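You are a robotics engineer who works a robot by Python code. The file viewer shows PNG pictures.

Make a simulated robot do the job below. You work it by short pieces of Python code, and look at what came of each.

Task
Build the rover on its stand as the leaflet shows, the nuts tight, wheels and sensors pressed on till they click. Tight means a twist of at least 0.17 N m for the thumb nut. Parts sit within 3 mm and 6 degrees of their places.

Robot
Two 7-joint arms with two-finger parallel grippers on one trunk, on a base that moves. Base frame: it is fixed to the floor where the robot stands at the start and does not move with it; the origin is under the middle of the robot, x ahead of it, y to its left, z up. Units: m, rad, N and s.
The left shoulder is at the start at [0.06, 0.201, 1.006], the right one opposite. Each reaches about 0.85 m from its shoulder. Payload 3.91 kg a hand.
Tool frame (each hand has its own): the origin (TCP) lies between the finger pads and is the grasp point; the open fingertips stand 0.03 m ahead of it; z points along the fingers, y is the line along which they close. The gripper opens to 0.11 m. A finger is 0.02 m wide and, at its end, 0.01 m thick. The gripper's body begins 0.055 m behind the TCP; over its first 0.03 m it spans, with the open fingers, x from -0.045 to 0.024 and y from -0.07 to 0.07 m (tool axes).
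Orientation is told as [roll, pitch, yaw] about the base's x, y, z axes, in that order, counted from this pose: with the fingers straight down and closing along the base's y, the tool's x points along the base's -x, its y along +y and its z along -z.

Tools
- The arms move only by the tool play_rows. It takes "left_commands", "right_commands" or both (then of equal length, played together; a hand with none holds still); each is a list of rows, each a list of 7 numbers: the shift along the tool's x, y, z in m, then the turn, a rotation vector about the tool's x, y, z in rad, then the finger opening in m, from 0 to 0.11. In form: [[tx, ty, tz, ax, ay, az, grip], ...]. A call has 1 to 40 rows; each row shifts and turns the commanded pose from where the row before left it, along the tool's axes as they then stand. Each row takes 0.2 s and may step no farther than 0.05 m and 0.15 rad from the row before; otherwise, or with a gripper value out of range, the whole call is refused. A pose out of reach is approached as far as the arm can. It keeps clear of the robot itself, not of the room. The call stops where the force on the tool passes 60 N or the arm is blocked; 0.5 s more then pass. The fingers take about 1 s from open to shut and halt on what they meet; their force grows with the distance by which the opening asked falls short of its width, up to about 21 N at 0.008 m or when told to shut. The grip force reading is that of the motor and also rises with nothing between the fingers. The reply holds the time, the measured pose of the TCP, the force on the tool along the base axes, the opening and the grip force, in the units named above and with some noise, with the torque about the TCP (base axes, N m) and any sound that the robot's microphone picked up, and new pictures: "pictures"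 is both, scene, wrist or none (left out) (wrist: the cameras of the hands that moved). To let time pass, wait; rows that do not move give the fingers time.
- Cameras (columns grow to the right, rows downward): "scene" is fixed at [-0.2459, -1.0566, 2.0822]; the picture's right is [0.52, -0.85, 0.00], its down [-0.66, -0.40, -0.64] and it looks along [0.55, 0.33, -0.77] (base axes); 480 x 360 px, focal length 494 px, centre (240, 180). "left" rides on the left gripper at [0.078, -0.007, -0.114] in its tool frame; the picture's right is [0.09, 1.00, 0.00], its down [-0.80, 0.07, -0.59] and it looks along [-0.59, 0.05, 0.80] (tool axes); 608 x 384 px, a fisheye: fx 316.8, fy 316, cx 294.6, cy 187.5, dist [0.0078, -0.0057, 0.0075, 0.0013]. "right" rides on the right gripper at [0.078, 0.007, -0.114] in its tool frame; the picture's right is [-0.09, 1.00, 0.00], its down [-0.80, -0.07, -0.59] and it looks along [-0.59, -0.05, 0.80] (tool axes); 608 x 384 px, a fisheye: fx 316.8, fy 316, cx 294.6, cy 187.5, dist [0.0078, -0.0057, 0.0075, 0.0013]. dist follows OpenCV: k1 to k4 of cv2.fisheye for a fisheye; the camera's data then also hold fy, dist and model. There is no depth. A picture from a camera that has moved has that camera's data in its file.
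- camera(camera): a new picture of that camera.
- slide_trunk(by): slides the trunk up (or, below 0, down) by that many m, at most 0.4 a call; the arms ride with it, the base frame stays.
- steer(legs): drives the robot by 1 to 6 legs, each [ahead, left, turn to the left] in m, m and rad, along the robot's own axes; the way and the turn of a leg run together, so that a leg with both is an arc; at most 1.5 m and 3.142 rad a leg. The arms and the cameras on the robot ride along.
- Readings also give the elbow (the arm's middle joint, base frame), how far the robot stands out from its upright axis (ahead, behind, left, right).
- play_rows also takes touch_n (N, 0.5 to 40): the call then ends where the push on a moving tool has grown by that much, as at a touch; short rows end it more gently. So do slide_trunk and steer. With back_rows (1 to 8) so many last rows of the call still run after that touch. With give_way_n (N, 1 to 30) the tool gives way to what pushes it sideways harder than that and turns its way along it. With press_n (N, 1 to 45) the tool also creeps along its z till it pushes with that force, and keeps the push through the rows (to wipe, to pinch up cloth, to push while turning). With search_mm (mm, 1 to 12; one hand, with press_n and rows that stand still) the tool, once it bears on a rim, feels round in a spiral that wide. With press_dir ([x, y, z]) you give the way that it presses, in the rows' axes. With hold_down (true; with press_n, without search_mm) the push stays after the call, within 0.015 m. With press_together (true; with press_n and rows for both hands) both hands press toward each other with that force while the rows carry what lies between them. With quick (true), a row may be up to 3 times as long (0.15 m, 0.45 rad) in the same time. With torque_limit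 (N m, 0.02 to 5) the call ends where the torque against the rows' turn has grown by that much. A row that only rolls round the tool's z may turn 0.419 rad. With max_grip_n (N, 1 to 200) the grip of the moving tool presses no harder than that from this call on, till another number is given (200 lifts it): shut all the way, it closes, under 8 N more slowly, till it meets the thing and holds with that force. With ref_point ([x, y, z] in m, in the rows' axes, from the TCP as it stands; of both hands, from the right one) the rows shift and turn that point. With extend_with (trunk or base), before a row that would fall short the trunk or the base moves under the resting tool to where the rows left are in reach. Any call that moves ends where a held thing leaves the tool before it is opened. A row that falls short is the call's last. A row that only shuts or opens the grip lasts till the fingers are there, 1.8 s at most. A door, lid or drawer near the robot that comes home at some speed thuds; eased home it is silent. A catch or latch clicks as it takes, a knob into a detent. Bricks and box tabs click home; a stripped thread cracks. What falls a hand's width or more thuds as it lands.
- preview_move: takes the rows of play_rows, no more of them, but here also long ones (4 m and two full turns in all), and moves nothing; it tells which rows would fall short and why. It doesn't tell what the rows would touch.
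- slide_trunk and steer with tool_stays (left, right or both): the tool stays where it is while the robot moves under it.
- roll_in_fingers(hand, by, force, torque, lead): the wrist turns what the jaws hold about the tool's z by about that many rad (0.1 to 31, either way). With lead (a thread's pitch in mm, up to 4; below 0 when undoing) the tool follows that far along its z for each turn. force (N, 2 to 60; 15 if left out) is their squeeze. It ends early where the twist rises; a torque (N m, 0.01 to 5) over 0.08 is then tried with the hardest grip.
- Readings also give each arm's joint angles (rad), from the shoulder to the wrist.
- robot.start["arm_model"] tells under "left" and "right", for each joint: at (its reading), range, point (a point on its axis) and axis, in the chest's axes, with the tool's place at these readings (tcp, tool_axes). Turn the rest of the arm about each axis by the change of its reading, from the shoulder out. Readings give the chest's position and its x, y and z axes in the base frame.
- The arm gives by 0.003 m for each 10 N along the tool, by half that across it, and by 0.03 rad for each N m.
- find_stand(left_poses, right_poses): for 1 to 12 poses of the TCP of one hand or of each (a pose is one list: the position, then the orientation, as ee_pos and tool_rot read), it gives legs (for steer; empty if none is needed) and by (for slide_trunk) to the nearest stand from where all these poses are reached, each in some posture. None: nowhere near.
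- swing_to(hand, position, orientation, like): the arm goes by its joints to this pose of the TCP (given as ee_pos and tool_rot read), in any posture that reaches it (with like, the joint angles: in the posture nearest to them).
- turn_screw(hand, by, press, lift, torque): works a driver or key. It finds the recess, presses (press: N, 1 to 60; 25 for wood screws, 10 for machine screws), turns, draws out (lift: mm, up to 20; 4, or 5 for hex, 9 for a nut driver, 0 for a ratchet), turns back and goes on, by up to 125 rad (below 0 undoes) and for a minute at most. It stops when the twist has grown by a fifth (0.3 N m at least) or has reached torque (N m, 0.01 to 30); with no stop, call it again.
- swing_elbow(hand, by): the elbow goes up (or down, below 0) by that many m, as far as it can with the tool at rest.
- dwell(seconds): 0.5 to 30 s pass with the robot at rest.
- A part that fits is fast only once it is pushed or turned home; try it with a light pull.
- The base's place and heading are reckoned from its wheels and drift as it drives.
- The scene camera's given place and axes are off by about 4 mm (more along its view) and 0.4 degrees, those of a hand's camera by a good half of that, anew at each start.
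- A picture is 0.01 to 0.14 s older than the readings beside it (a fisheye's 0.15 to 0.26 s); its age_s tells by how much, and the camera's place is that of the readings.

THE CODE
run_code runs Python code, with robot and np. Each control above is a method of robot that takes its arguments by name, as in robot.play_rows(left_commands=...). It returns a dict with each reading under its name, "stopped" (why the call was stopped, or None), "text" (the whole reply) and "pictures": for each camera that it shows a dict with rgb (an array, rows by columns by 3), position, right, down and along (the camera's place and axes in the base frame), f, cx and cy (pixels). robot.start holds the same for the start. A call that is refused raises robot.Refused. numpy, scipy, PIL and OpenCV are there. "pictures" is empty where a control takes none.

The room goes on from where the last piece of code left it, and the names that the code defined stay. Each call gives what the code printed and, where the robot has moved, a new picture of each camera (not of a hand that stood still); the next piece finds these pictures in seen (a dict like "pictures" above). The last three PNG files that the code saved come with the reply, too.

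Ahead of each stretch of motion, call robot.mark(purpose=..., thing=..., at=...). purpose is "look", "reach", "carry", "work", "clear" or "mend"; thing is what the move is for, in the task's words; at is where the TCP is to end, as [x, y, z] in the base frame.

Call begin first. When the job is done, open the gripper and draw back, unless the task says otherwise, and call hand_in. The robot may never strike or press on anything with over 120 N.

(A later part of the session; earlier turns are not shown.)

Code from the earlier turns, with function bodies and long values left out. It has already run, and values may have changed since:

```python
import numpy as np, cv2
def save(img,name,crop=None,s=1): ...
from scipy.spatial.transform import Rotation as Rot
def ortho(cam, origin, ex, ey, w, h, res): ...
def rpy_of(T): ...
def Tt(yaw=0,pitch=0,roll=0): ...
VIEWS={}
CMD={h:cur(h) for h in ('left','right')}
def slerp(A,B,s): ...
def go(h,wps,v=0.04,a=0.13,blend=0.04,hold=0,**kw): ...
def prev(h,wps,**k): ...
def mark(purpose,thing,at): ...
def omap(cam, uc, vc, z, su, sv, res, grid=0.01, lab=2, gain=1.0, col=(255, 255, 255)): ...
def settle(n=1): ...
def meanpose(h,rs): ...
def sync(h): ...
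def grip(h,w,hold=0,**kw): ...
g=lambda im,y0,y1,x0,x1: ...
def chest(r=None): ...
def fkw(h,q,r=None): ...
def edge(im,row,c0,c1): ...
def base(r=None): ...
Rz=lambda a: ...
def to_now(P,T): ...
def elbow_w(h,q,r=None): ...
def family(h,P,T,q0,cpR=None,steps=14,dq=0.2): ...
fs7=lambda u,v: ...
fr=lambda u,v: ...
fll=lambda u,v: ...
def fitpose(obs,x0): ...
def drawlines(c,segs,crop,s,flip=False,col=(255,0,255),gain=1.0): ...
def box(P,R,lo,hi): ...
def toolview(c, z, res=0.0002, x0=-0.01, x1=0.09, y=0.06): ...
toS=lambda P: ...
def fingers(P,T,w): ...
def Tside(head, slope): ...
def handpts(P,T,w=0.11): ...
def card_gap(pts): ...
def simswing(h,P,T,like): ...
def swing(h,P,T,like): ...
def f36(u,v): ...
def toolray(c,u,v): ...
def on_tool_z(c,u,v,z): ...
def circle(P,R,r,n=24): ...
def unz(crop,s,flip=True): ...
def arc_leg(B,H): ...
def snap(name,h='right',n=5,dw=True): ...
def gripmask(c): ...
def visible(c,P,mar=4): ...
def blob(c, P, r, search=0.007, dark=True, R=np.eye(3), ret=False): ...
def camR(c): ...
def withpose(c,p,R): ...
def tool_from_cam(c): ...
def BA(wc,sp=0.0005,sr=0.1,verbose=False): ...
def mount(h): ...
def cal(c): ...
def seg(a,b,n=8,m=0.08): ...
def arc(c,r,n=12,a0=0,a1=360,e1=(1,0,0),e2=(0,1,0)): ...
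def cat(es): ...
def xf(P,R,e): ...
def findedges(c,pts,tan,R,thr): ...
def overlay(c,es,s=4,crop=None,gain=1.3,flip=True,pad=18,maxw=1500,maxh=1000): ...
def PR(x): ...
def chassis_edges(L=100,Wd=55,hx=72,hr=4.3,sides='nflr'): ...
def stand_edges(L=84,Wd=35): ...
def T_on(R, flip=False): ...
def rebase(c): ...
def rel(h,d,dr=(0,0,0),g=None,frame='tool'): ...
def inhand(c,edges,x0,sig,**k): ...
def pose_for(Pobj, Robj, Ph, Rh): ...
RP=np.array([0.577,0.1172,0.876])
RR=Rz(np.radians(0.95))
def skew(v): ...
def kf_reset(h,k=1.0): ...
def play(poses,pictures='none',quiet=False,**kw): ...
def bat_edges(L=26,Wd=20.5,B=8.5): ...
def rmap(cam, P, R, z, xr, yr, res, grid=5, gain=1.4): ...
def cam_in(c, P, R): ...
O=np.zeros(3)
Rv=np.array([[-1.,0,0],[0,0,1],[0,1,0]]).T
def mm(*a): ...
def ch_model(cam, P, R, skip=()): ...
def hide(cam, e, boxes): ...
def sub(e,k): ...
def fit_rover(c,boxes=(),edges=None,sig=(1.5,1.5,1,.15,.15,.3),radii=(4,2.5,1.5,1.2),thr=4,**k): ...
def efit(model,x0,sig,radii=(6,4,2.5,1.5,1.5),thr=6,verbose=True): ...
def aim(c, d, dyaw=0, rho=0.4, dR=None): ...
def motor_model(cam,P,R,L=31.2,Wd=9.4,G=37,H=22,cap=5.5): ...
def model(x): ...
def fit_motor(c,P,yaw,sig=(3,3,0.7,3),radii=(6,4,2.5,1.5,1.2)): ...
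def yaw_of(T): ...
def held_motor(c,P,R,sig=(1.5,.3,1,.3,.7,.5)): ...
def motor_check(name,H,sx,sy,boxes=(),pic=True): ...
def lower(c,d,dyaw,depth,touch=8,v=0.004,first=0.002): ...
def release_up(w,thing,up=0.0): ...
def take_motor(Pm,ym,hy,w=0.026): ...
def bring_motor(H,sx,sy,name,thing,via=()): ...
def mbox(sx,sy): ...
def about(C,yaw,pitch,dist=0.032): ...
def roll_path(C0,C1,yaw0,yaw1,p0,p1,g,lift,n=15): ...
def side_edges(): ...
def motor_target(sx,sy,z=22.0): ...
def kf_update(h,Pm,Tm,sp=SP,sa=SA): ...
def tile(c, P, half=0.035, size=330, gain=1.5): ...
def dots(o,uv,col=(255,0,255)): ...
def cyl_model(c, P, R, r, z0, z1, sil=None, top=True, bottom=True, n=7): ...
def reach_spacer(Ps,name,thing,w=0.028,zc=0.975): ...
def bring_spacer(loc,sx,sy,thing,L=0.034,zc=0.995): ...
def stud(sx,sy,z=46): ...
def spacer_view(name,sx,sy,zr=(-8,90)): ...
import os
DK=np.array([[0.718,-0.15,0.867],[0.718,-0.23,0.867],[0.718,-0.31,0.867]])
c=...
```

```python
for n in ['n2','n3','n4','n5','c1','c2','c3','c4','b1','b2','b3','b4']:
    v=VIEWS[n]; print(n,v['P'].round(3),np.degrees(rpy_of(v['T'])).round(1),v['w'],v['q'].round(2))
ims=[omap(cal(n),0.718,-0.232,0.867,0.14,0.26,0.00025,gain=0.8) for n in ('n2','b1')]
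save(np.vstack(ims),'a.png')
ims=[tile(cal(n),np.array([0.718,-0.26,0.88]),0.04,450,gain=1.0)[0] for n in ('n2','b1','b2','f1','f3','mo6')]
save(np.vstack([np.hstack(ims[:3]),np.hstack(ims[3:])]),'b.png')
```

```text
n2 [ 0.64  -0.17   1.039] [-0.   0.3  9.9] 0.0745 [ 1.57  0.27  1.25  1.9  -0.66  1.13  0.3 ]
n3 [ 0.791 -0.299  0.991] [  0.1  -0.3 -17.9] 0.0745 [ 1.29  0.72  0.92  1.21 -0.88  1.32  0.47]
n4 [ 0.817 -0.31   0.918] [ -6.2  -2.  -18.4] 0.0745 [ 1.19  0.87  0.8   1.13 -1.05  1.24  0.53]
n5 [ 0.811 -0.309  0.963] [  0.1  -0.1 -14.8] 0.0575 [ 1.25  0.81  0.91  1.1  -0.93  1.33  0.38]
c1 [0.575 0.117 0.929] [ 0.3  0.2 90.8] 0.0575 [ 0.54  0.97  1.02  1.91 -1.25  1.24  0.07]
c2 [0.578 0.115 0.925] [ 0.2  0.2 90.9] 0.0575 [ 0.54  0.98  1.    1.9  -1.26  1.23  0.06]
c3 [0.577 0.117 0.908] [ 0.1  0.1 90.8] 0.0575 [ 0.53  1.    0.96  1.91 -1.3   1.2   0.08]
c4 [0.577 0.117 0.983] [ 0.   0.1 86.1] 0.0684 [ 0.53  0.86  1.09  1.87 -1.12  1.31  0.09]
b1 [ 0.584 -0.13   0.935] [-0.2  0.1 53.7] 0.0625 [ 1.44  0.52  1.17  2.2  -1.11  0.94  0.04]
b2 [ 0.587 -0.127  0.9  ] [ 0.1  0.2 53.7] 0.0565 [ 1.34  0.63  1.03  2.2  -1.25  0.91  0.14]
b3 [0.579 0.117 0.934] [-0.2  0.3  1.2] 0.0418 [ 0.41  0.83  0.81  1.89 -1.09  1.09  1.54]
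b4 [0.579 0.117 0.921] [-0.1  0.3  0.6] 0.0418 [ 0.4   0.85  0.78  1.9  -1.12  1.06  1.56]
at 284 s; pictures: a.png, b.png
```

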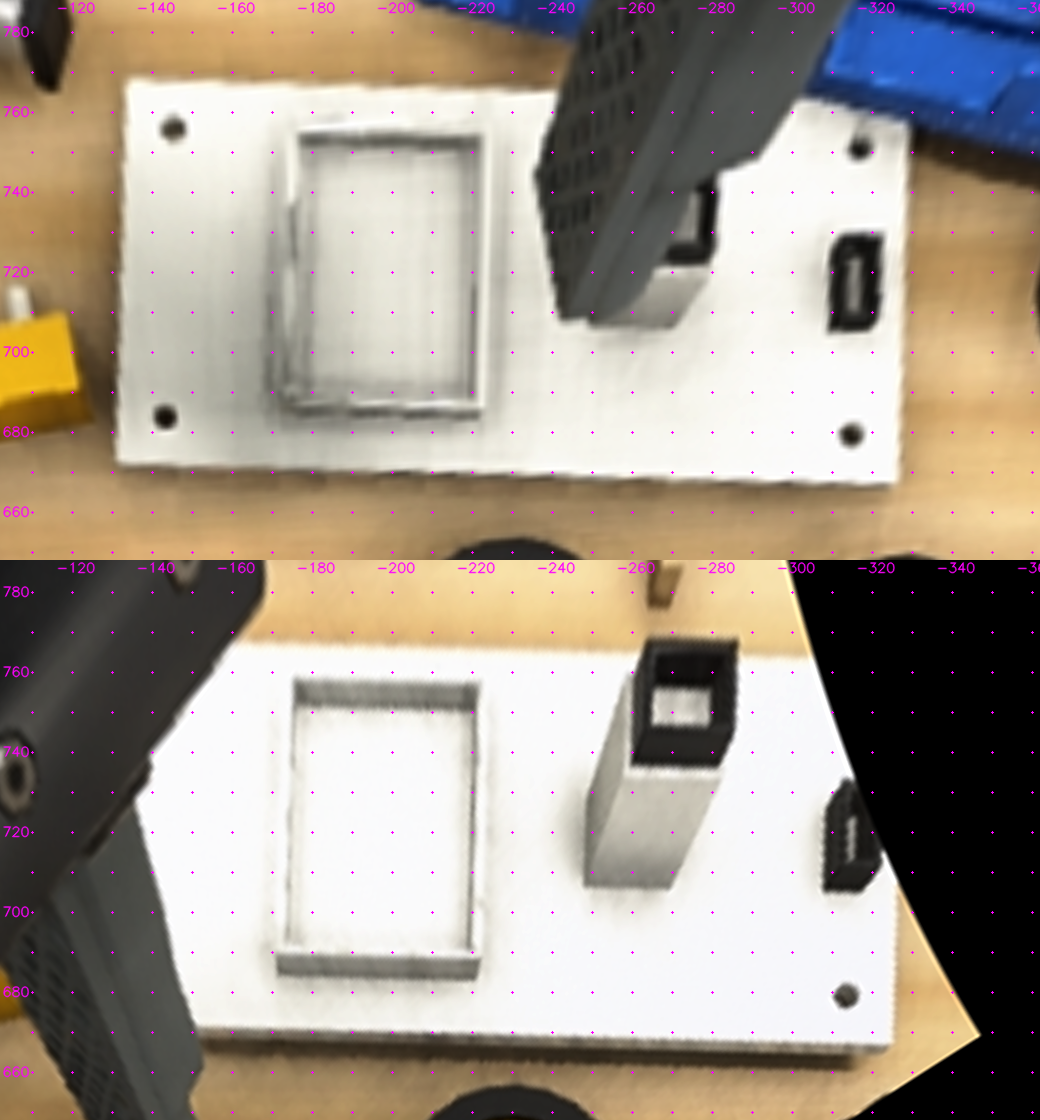

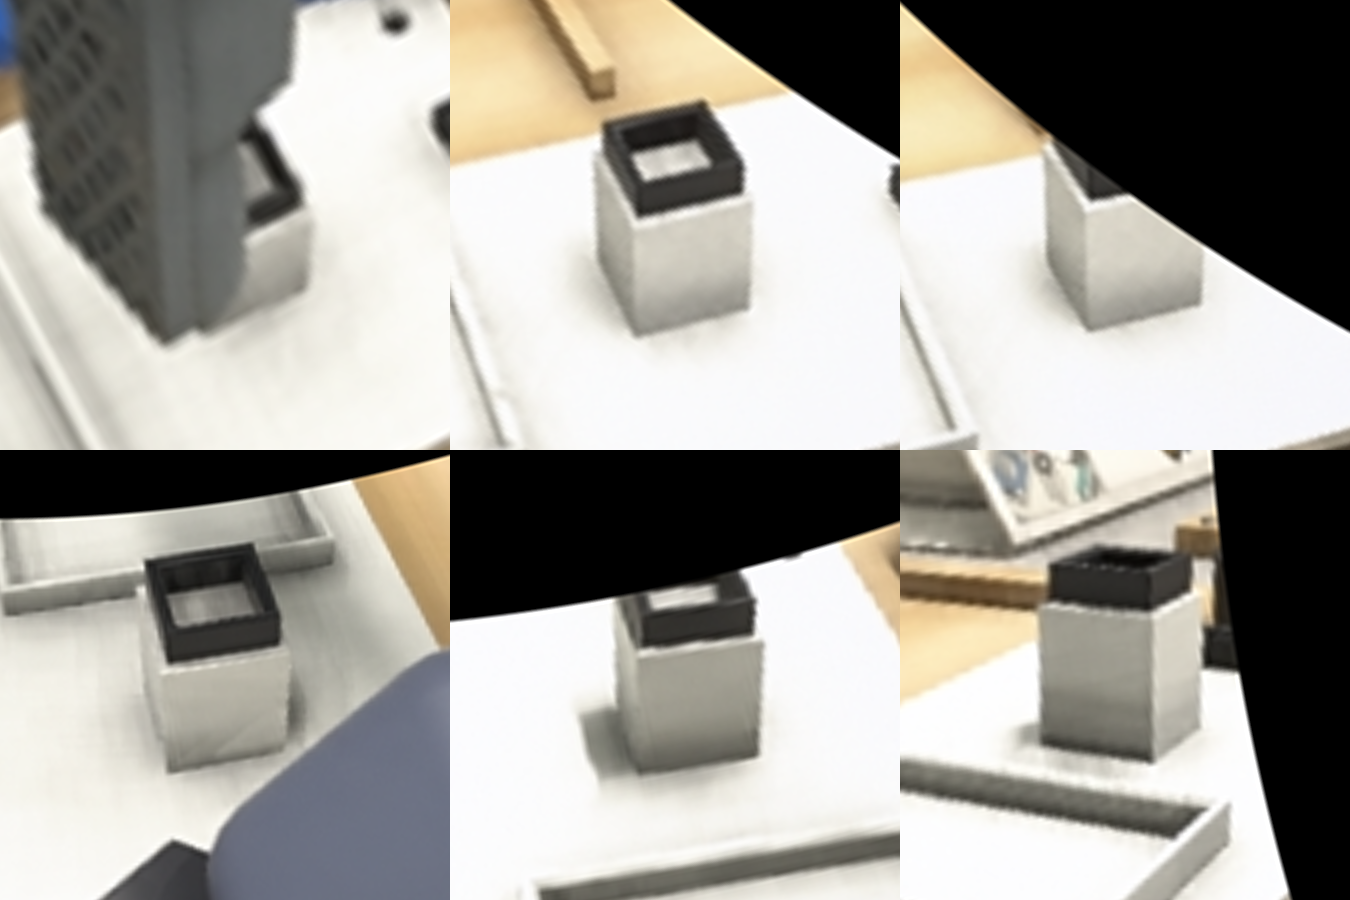

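```python
DM=dict(mx=29.5,mh=28,ms=11,sh=35,ss=10)
def deck_model(cam,P,R,mx=29.5,mh=28,ms=11,sh=35,ss=10,mast=True,holes=True,rh=2.75):
    cp=R.T@(cam['position']-P)*1e3; es=[]
    for s in (1,-1):
        es.append(seg(mm(s*98,-48,-3*(s*cp[0]>98)),mm(s*98,48,-3*(s*cp[0]>98)),12))
        es.append(seg(mm(-98,s*48,-3*(s*cp[1]>48)),mm(98,s*48,-3*(s*cp[1]>48)),22,.04))
    if mast:
        for s in (1,-1):
            es.append(seg(mm(mx+s*ss,-ss,mh if s*(cp[0]-mx)>ss else sh),mm(mx+s*ss,ss,mh if s*(cp[0]-mx)>ss else sh),4,.2))
            es.append(seg(mm(mx-ss,s*ss,mh if s*cp[1]>ss else sh),mm(mx+ss,s*ss,mh if s*cp[1]>ss else sh),4,.2))
            if s*(cp[0]-mx)>ms: es.append(seg(mm(mx+s*ms,-ms,0),mm(mx+s*ms,ms,0),4,.2))
            if s*cp[1]>ms: es.append(seg(mm(mx-ms,s*ms,0),mm(mx+ms,s*ms,0),4,.2))
    if holes: es+=[arc(mm(sx*86,sy*36,0),rh*1e-3,8) for sx in (1,-1) for sy in (1,-1)]
    return cat(es)
PD,RD=np.array([0.7175,-0.230,0.867]),Rz(np.radians(-91.3))
cs=[cal(n) for n in ('n2','b1','f1','mo6','f3')]
def model(x):
    out=[]
    for i,c in enumerate(cs):
        P_,R_=PR([x[0]+x[8+3*i],x[1]+x[9+3*i],x[2]+x[10+3*i],0,0,x[3]]); out.append((c,xf(P_,R_,deck_model(c,PD,RD,mx=x[4],mh=x[5],sh=x[6],ss=x[7]))))
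    return out
x,sd=efit(model,np.r_[PD*1e3,-91.3,29.5,28,35,10,np.zeros(15)],np.r_[2,2,1,1,2,2,2,.5,np.ones(15)*0.8],radii=(3,2,1.5,1.2))
print(x.round(2),sd.round(2)[:8])
m=model(x); save(overlay(m[0][0],[m[0][1]],5),'a.png'); save(overlay(m[1][0],[m[1][1]],5),'b.png'); save(overlay(m[3][0],[m[3][1]],5),'c.png')
```

```text
edges 328 of 620 median px 0.16 inliers 0.97
[ 717.44 -228.63  867.64  -91.49   30.61   26.11   32.74    9.46    0.81   -1.46   -1.04   -0.89    0.68    0.14   -0.82    0.39    0.03    1.2     0.64
    1.     -0.31   -0.04    0.28] [0.36 0.38 0.36 0.05 0.23 0.16 0.16 0.11]
at 284 s; pictures: a.png, b.png, c.png
```

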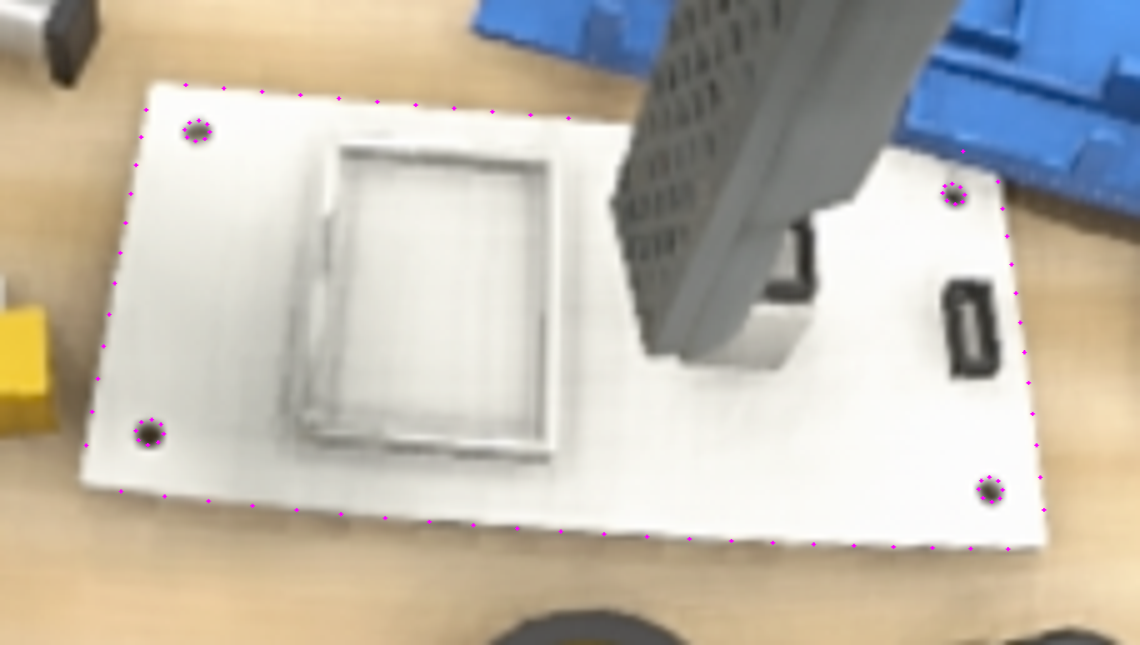

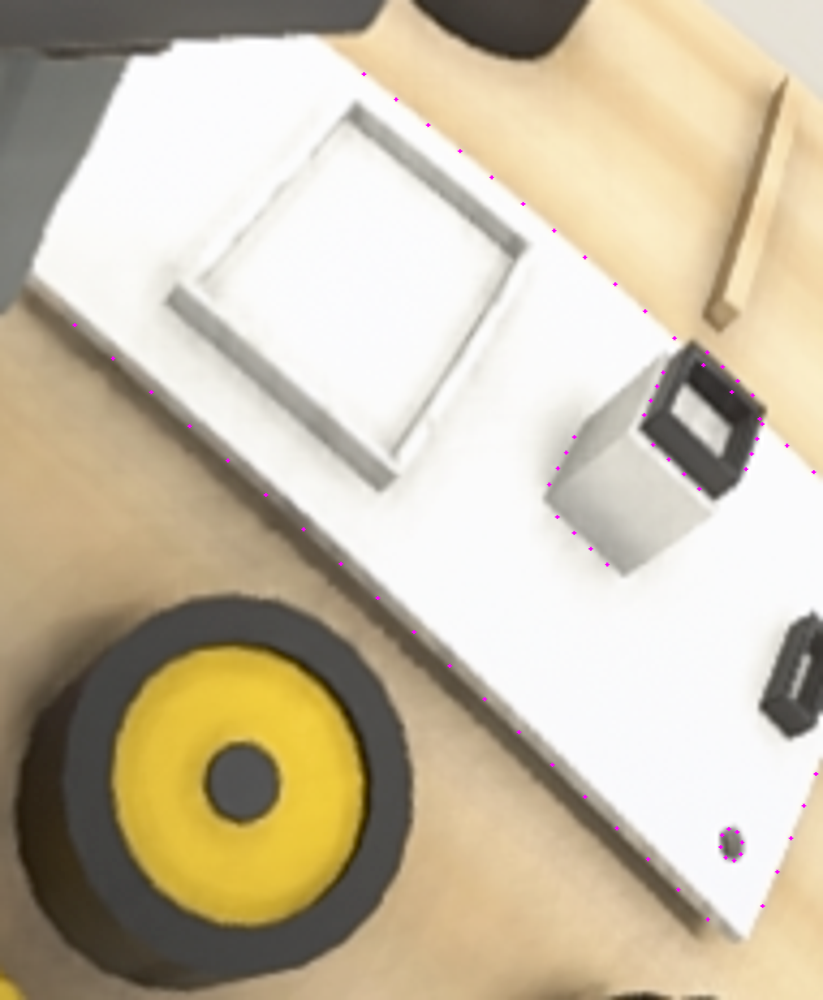

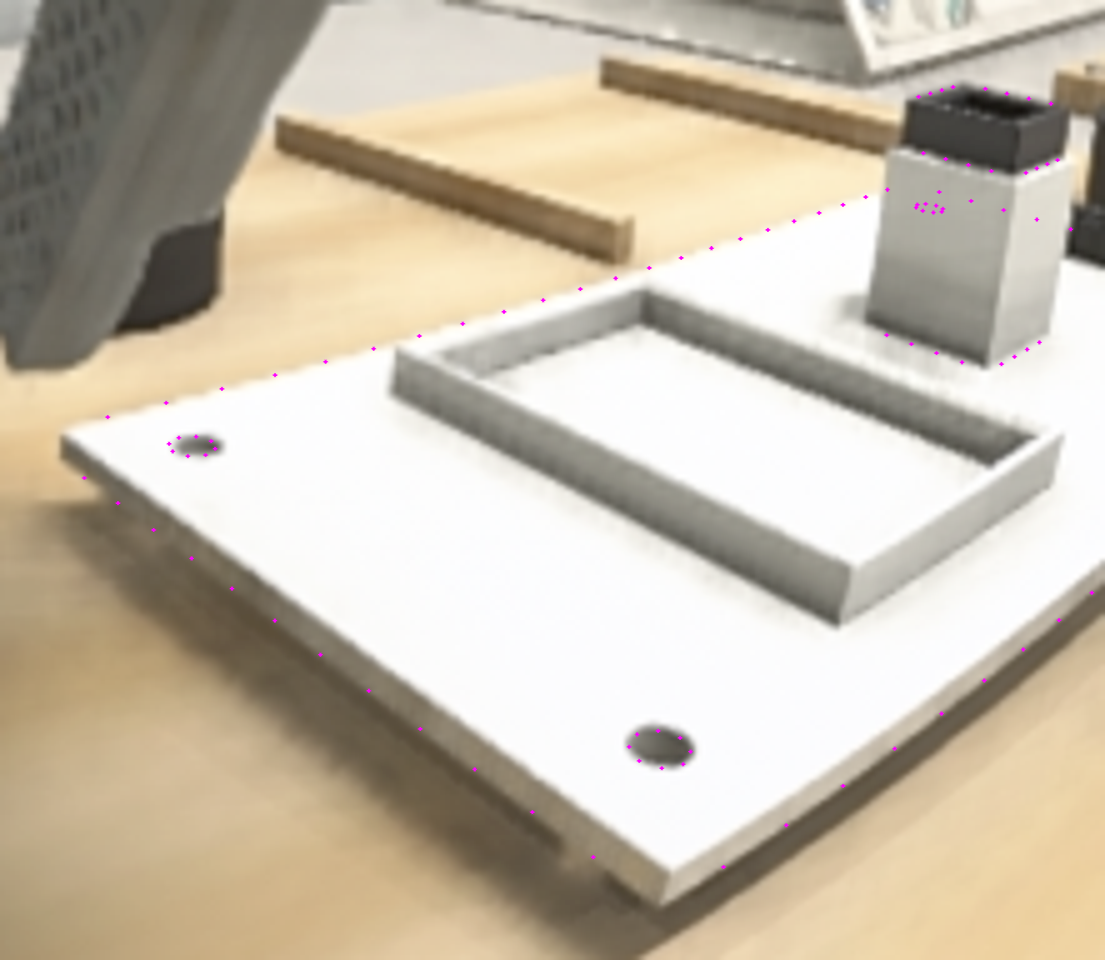

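```python
DM=dict(mx=30.3,mh=26,ms=11,sh=32.7,ss=9.5,rh=3.0)
PD,RD=PR([717.44,-228.63,867.64,0,0,-91.49])
Pg=PD+RD@mm(30.3,0,39.5); Tg=Tt(-1.49); P,T=CMD['right']; mark('reach','the deck',Pg)
go('right',[([P[0],P[1],0.99],None,None),([Pg[0],Pg[1],0.975],Tg,0.038),(Pg,Tg)],v=0.036,blend=0.025)
snap('d1'); c=cal('d1')
def fit_deck(c,P,R,sig=(2,2,1.5,.3,.3,.7),radii=(5,3,1.5,1.2),boxes=(),**k):
    e=deck_model(c,P,R,**{**DM,**k}); e=sub(e,hide(c,xf(P,R,e),list(boxes)))
    x,sd=efit(lambda x:[(c,xf(*PR(x),e))],np.r_[P*1e3,Rot.from_matrix(R).as_euler('xyz',degrees=True)],sig,radii=radii); print('deck',x.round(2),sd.round(2)); P,R=PR(x); return P,R,xf(P,R,e)
P2,R2,e=fit_deck(c,PD,RD)
print('mast in tool',(c['T'].T@(P2+R2@mm(30.3,0,0)-c['P'])*1e3).round(1))
save(overlay(c,[e],4),'a.png')
```

```text
right aim [ 0.7167 -0.2589  0.9071] err mm [ 0.5 -0.7 -0.8] deg [ 0.17 -0.12 -0.  ]
right P [ 0.7171 -0.2596  0.9063] rpy [ 0.2 -0.1 -1.5] F [0.3 0.6 0.6] M [-0.01  0.06  0.  ] w 0.0374 g 0.0 q [ 0.5   0.56 -0.43  1.64 -0.01  0.72 -0.26]
t 288.8 ["right joints allow a turn about the tool's z of: [4.014, -3.316]"]
edges 99 of 120 median px 0.23 inliers 0.95
deck [ 719.18 -229.67  866.79   -0.12   -0.04  -91.43] [0.08 0.09 0.13 0.13 0.1  0.07]
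mast in tool [-1.4 -0.4 39.8]
at 289 s; pictures: scene, right, a.png
```

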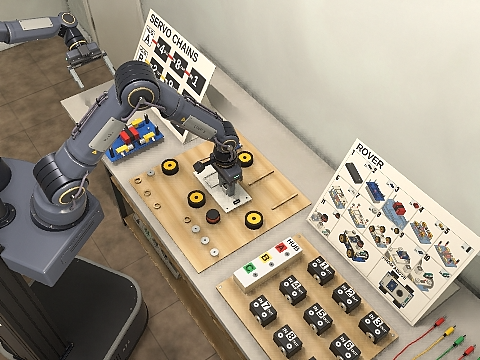

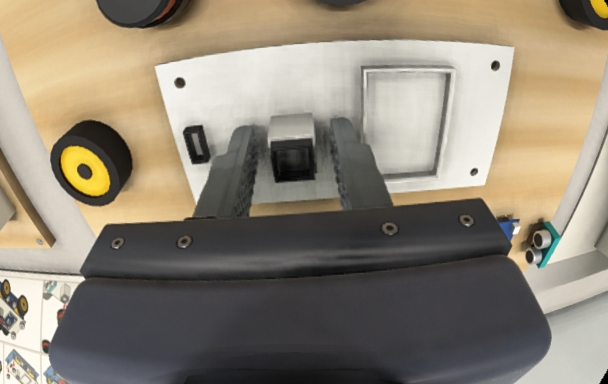

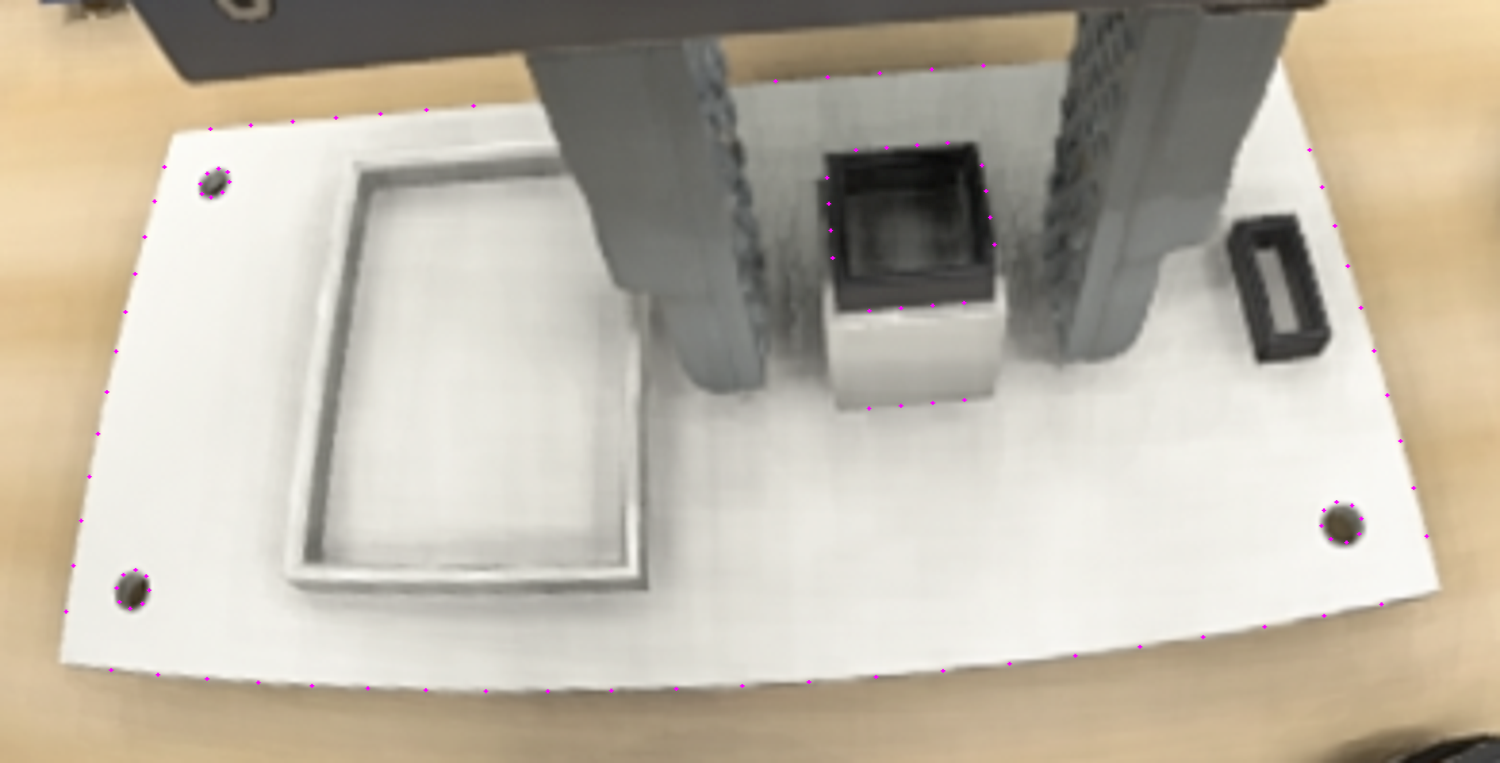

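```python
Hd=(c['T'].T@(P2-c['P'])+[0,0.0004,0],c['T'].T@R2)
r=grip('right',0.0,quiet=True); print(r['right_width'],r['right_wrist_force'])
if 0.019<r['right_width']<0.024:
    Pp,Tp=pose_for(RP+RR@mm(0,0,57),RR,*Hd); P,T=CMD['right']; Tp=Tt(np.degrees(rpy_of(Tp))[2]); Pp=RP+RR@mm(0,0,57)-Tp@Hd[0]
    wps=[([P[0],P[1],0.995],slerp(T,Tp,0.05)),([Pp[0],Pp[1],1.0],Tp),(Pp,Tp)]
    prev('right',wps,v=0.034,blend=0.025)
    mark('carry','the deck',Pp-[0,0,0.021]); go('right',wps,v=0.034,blend=0.025)
    snap('d2'); snap('d2l','left',dw=False); c=cal('d2')
    P3,R3,e=fit_deck(c,c['P']+c['T']@Hd[0],c['T']@Hd[1],sig=(2,2,1.5,1,1,1))
    save(overlay(c,[e],4),'a.png')
    save(rmap(cam_in(cal('d2l'),RP,RR),O,Rv,36,(-115,115),(-15,100),0.155),'c.png')
```

```text
0.0216 [-0.1, 0.2, 0.8]
17 every row is in reach
right aim [0.6073 0.1163 0.9729] err mm [-0.2  0.4 -0.1] deg [-0.06 -0.12 -0.37]
right P [0.6071 0.1167 0.9728] rpy [-0.1  0.1 90.5] F [-0.   0.3 -1.3] M [-0.02 -0.04 -0.04] w 0.0216 g 20.9 q [-0.18  0.6  -0.02  1.79 -0.45  0.86 -0.55]
t 294.1 ["right joints allow a turn about the tool's z of: [4.712, -2.793]"]
edges 94 of 120 median px 0.14 inliers 0.97
deck [576.7  117.69 933.41  -0.07  -0.35   1.02] [0.2  0.07 0.13 0.16 0.21 0.08]
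at 295 s; pictures: scene, right, a.png, c.png
```

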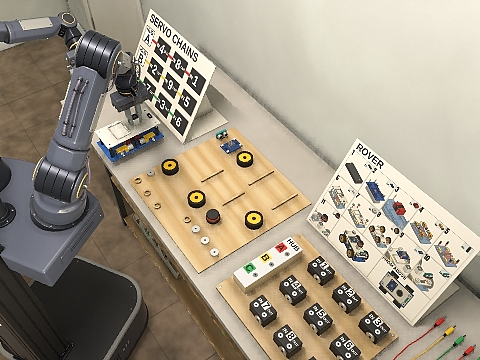

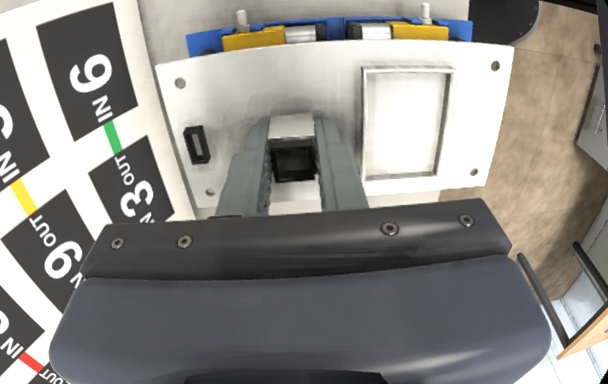

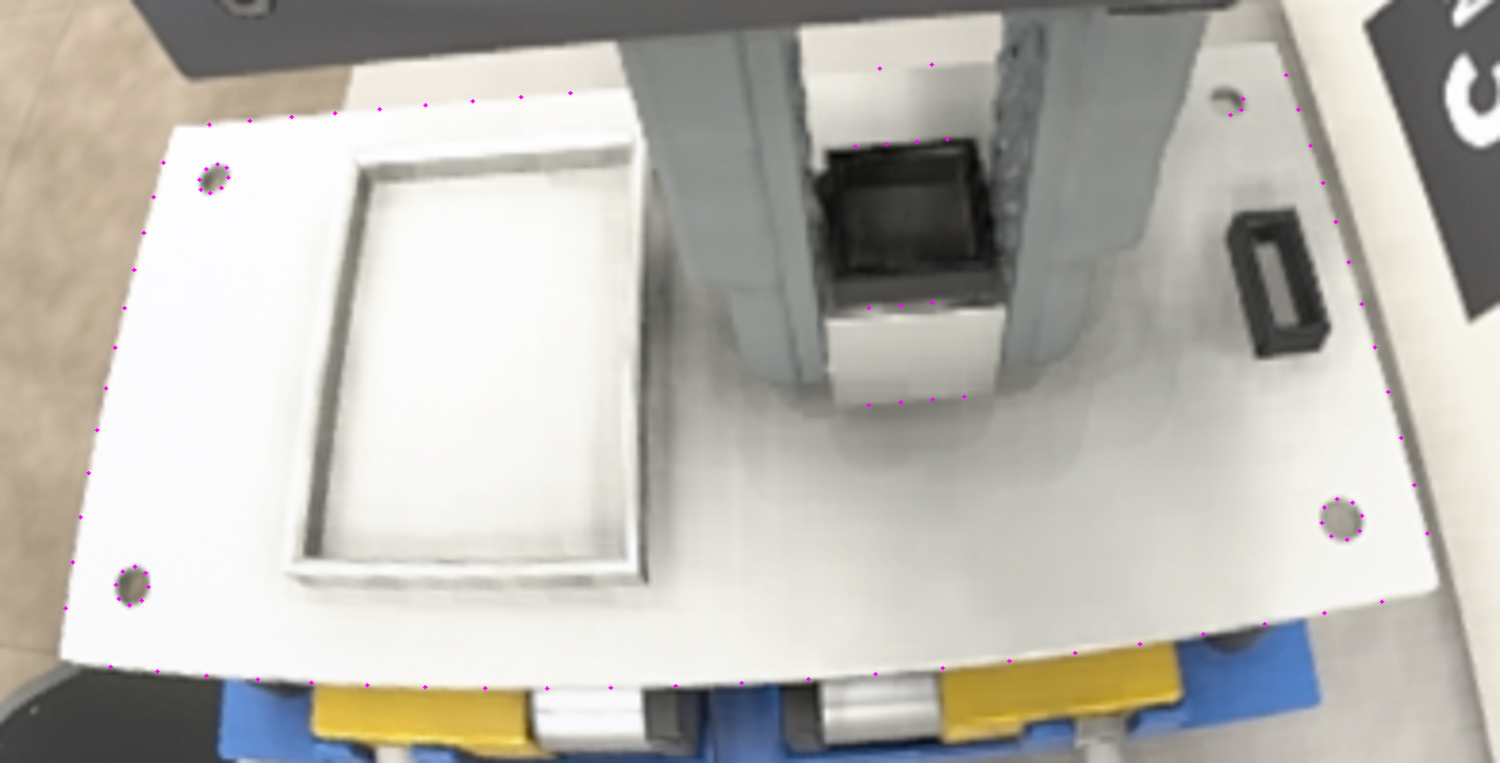

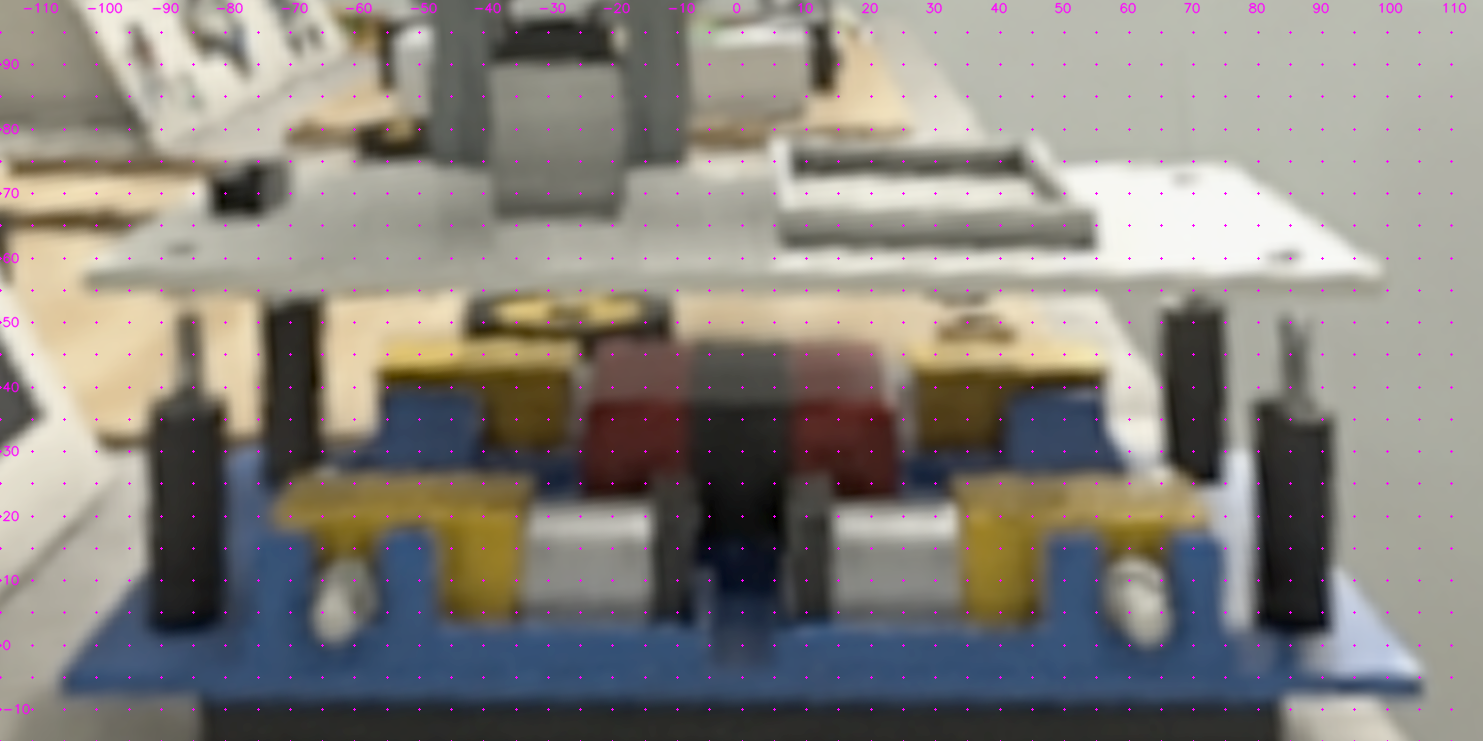

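```python
es=[seg(mm(s*100,-55,0),mm(s*100,-36,0),8) for s in (1,-1)]+[seg(mm(s*76,-55,0),mm(s*100,-55,0),7) for s in (1,-1)]
es+=[seg(mm(s*7,-54.8,6.7),mm(s*44,-54.8,6.7),7) for s in (1,-1)]+[seg(mm(s*a,-54.8,19),mm(s*b,-54.8,19),3,.25) for s in (1,-1) for a,b in ((45.2,52.9),(63.5,71.2))]
es+=[seg(mm(s*5.4,-53,6.7),mm(s*5.4,-40,6.7),4) for s in (1,-1)]
Pr,Rr,er=fit_rover(c,[(P3,R3,mm(-99,-49,-4),mm(99,49,1))],edges=cat(es),sig=(1.5,1.5,1,.1,.1,.3),radii=(3,2,1.2))
d=Rr.T@(P3-Pr); print(d*1e3,Rot.from_matrix(Rr.T@R3).as_euler('xyz',degrees=True))
save(overlay(c,[er,e],4.4,crop=(150,0,490,110)),'a.png')
cl=cal('d2l'); save(np.hstack([rmap(cam_in(cl,RP,RR),O,Rv,36,(s*86-18,s*86+18),(25,70),0.06,gain=1.0) for s in (-1,1)]),'c.png')
```

```text
edges 60 of 62 median px 0.32 inliers 0.75
rover seen at [575.44 118.12 875.56   0.02   0.02   0.86] +- [0.14 0.1  0.28 0.1  0.09 0.08]
[ 1.2358 -0.4237 57.8498] [-0.0932 -0.3787  0.1515]
at 295 s; pictures: a.png, c.png
```

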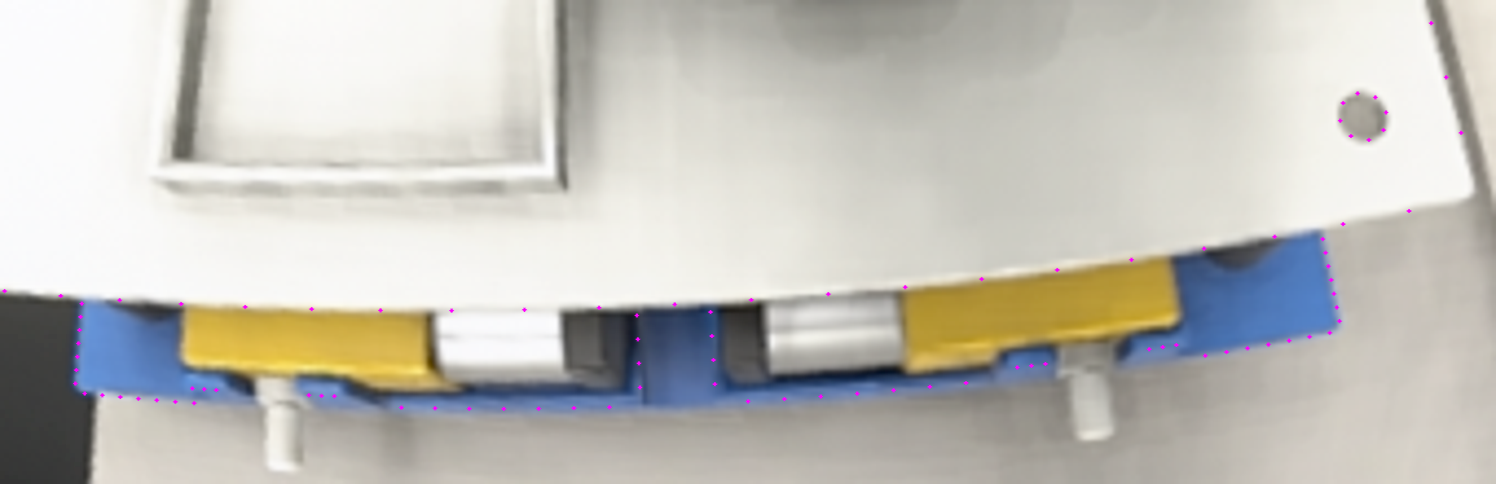

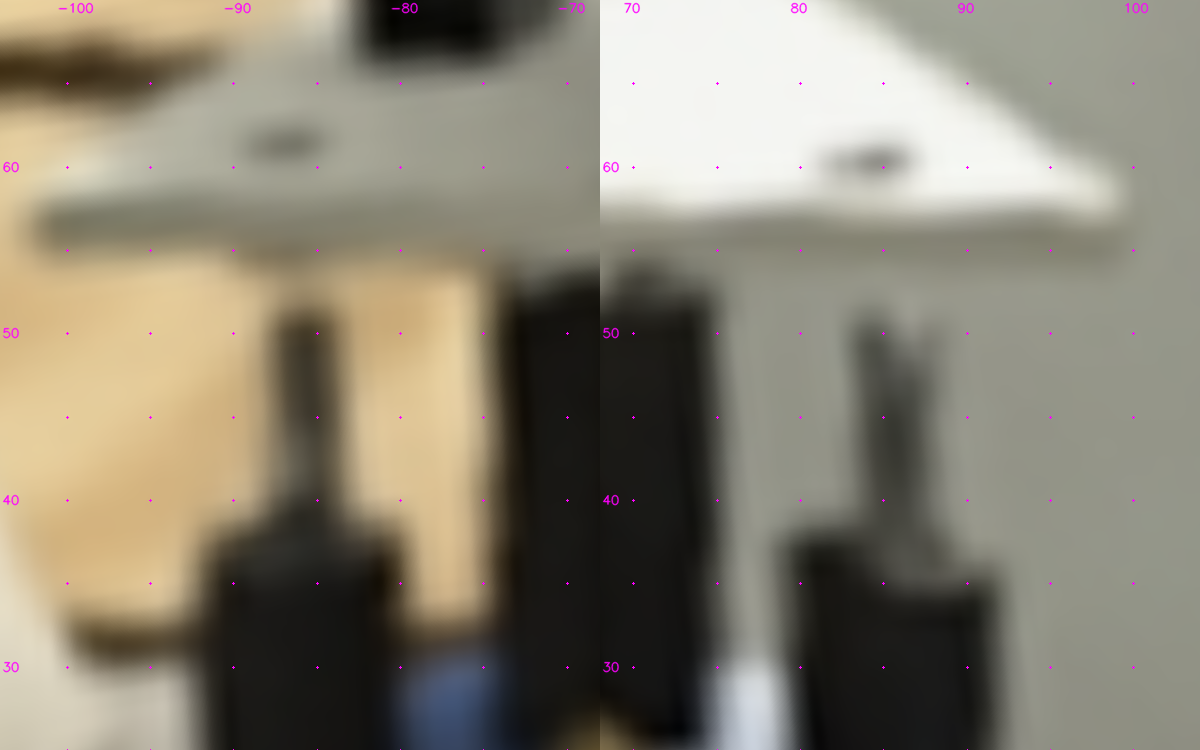

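```python
r=lower(c,np.array([0.0013,-0.0003,0]),0.15,0.0235,touch=6,v=0.0035,first=0.002)
snap('d3'); snap('d3l','left',dw=False); c=cal('d3')
P4,R4,e=fit_deck(c,c['P']+c['T']@Hd[0],c['T']@Hd[1],sig=(2,2,1.5,1,1,1),holes=False)
save(overlay(c,[e],4),'a.png')
save(rmap(cam_in(cal('d3l'),RP,RR),O,Rv,36,(-115,115),(-15,80),0.155),'c.png')
```

```text
right aim [0.6056 0.1171 0.9495] err mm [ 0.4 -0.6  3.8] deg [0.03 0.02 0.16]
STOPPED: stopped in row 9 (right hand): the force on the tool changed by as much as was asked; the commanded pose now lies on the row's line, as far along as the tool got
right P [0.606  0.1165 0.9533] rpy [-0.1  0.  91. ] F [-0.3 -0.1  0.2] M [0.03 0.   0.01] w 0.0216 g 21.1 q [-0.18  0.63 -0.02  1.81 -0.47  0.81 -0.55]
t 296.9 ["right joints allow a turn about the tool's z of: [4.712, -2.793]", "stopped in row 9 (right hand): the force on the tool changed by as much as was asked; the commanded pose now lies on the row's line, as far along as the tool got"]
edges 67 of 88 median px 0.12 inliers 0.94
deck [575.39 118.47 913.92  -0.07  -0.35   0.97] [0.35 0.08 0.17 0.23 0.33 0.1 ]
at 297 s; pictures: scene, right, a.png, c.png
```

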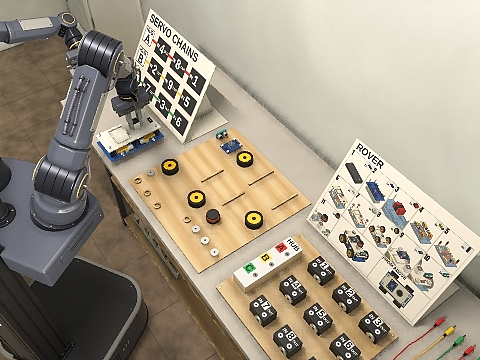

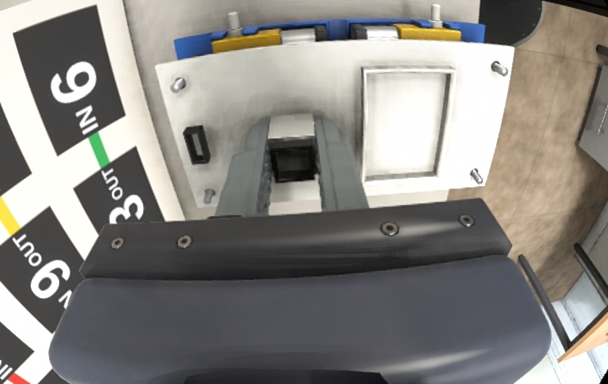

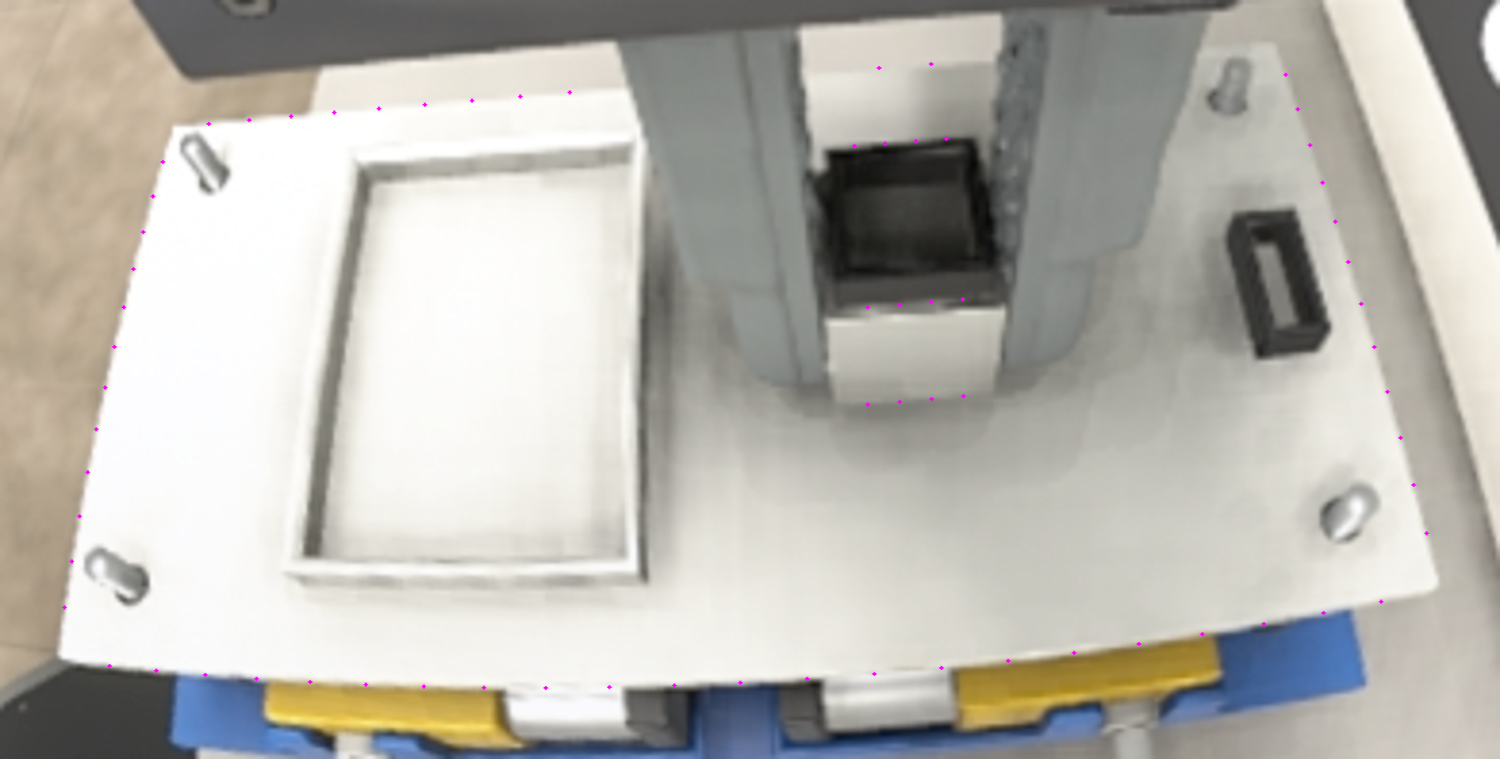

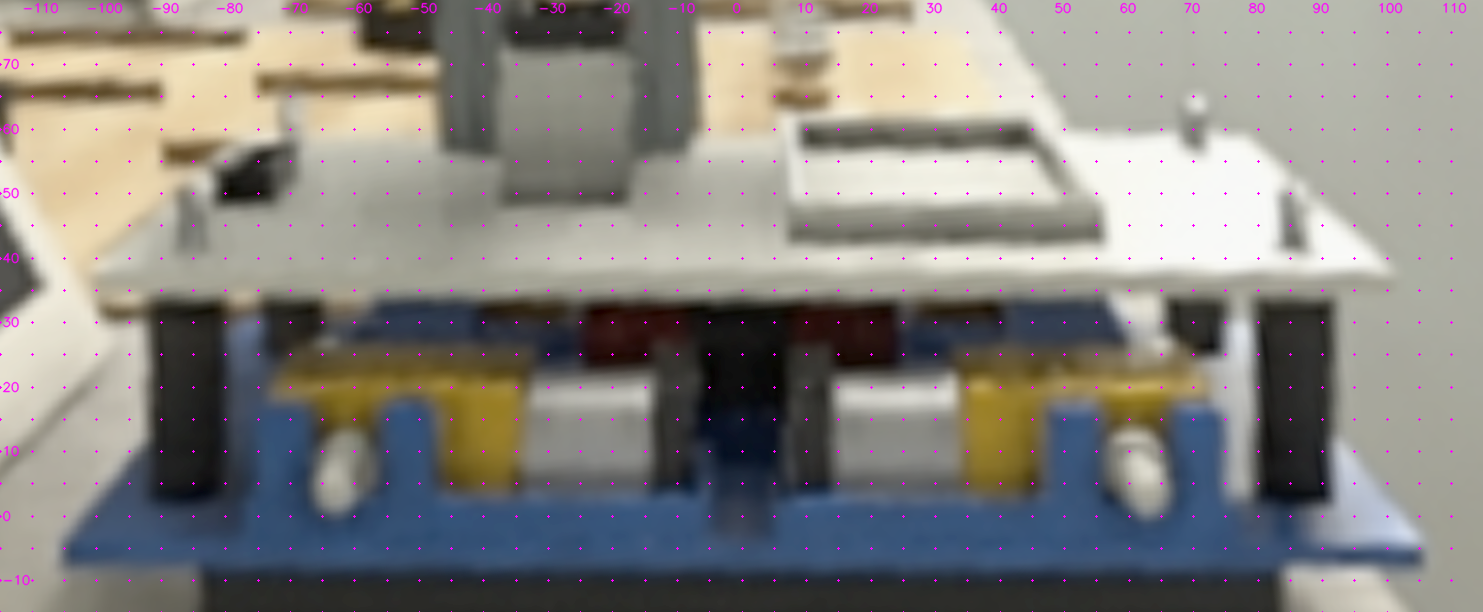

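```python
release_up(0.032,'the deck')
snap('d4',n=3); c=cal('d4'); P4,R4,e=fit_deck(c,P4,R4,sig=(2,2,1.5,.5,.5,1),holes=False)
NUT=[np.array(p) for p in [(0.560,-0.05,0.867),(0.56,-0.32,0.867),(0.56,-0.37,0.867),(0.56,-0.418,0.867)]]
rows=[]
for i,ns in enumerate([['s1','s2','b1','p4'],['s4','mo4','f1','f2'],['s4','mo4','f1','mo5'],['s4','mo4','f1','mo5']]):
    r_=[]
    for n in ns:
        c=cal(n); o,to,_=tile(c,NUT[i],0.03,260,1.0); dots(o,to(arc(NUT[i],0.012,12)[0])); cv2.putText(o,n,(3,14),0,0.5,(255,0,0),1); r_.append(o)
    rows.append(np.hstack(r_))
save(np.vstack(rows),'a.png')
```

```text
edges 74 of 88 median px 0.13 inliers 0.97
deck [576.65 117.27 914.54  -0.03  -0.32   1.  ] [0.1  0.08 0.14 0.18 0.11 0.08]
at 299 s; pictures: scene, right, a.png
```

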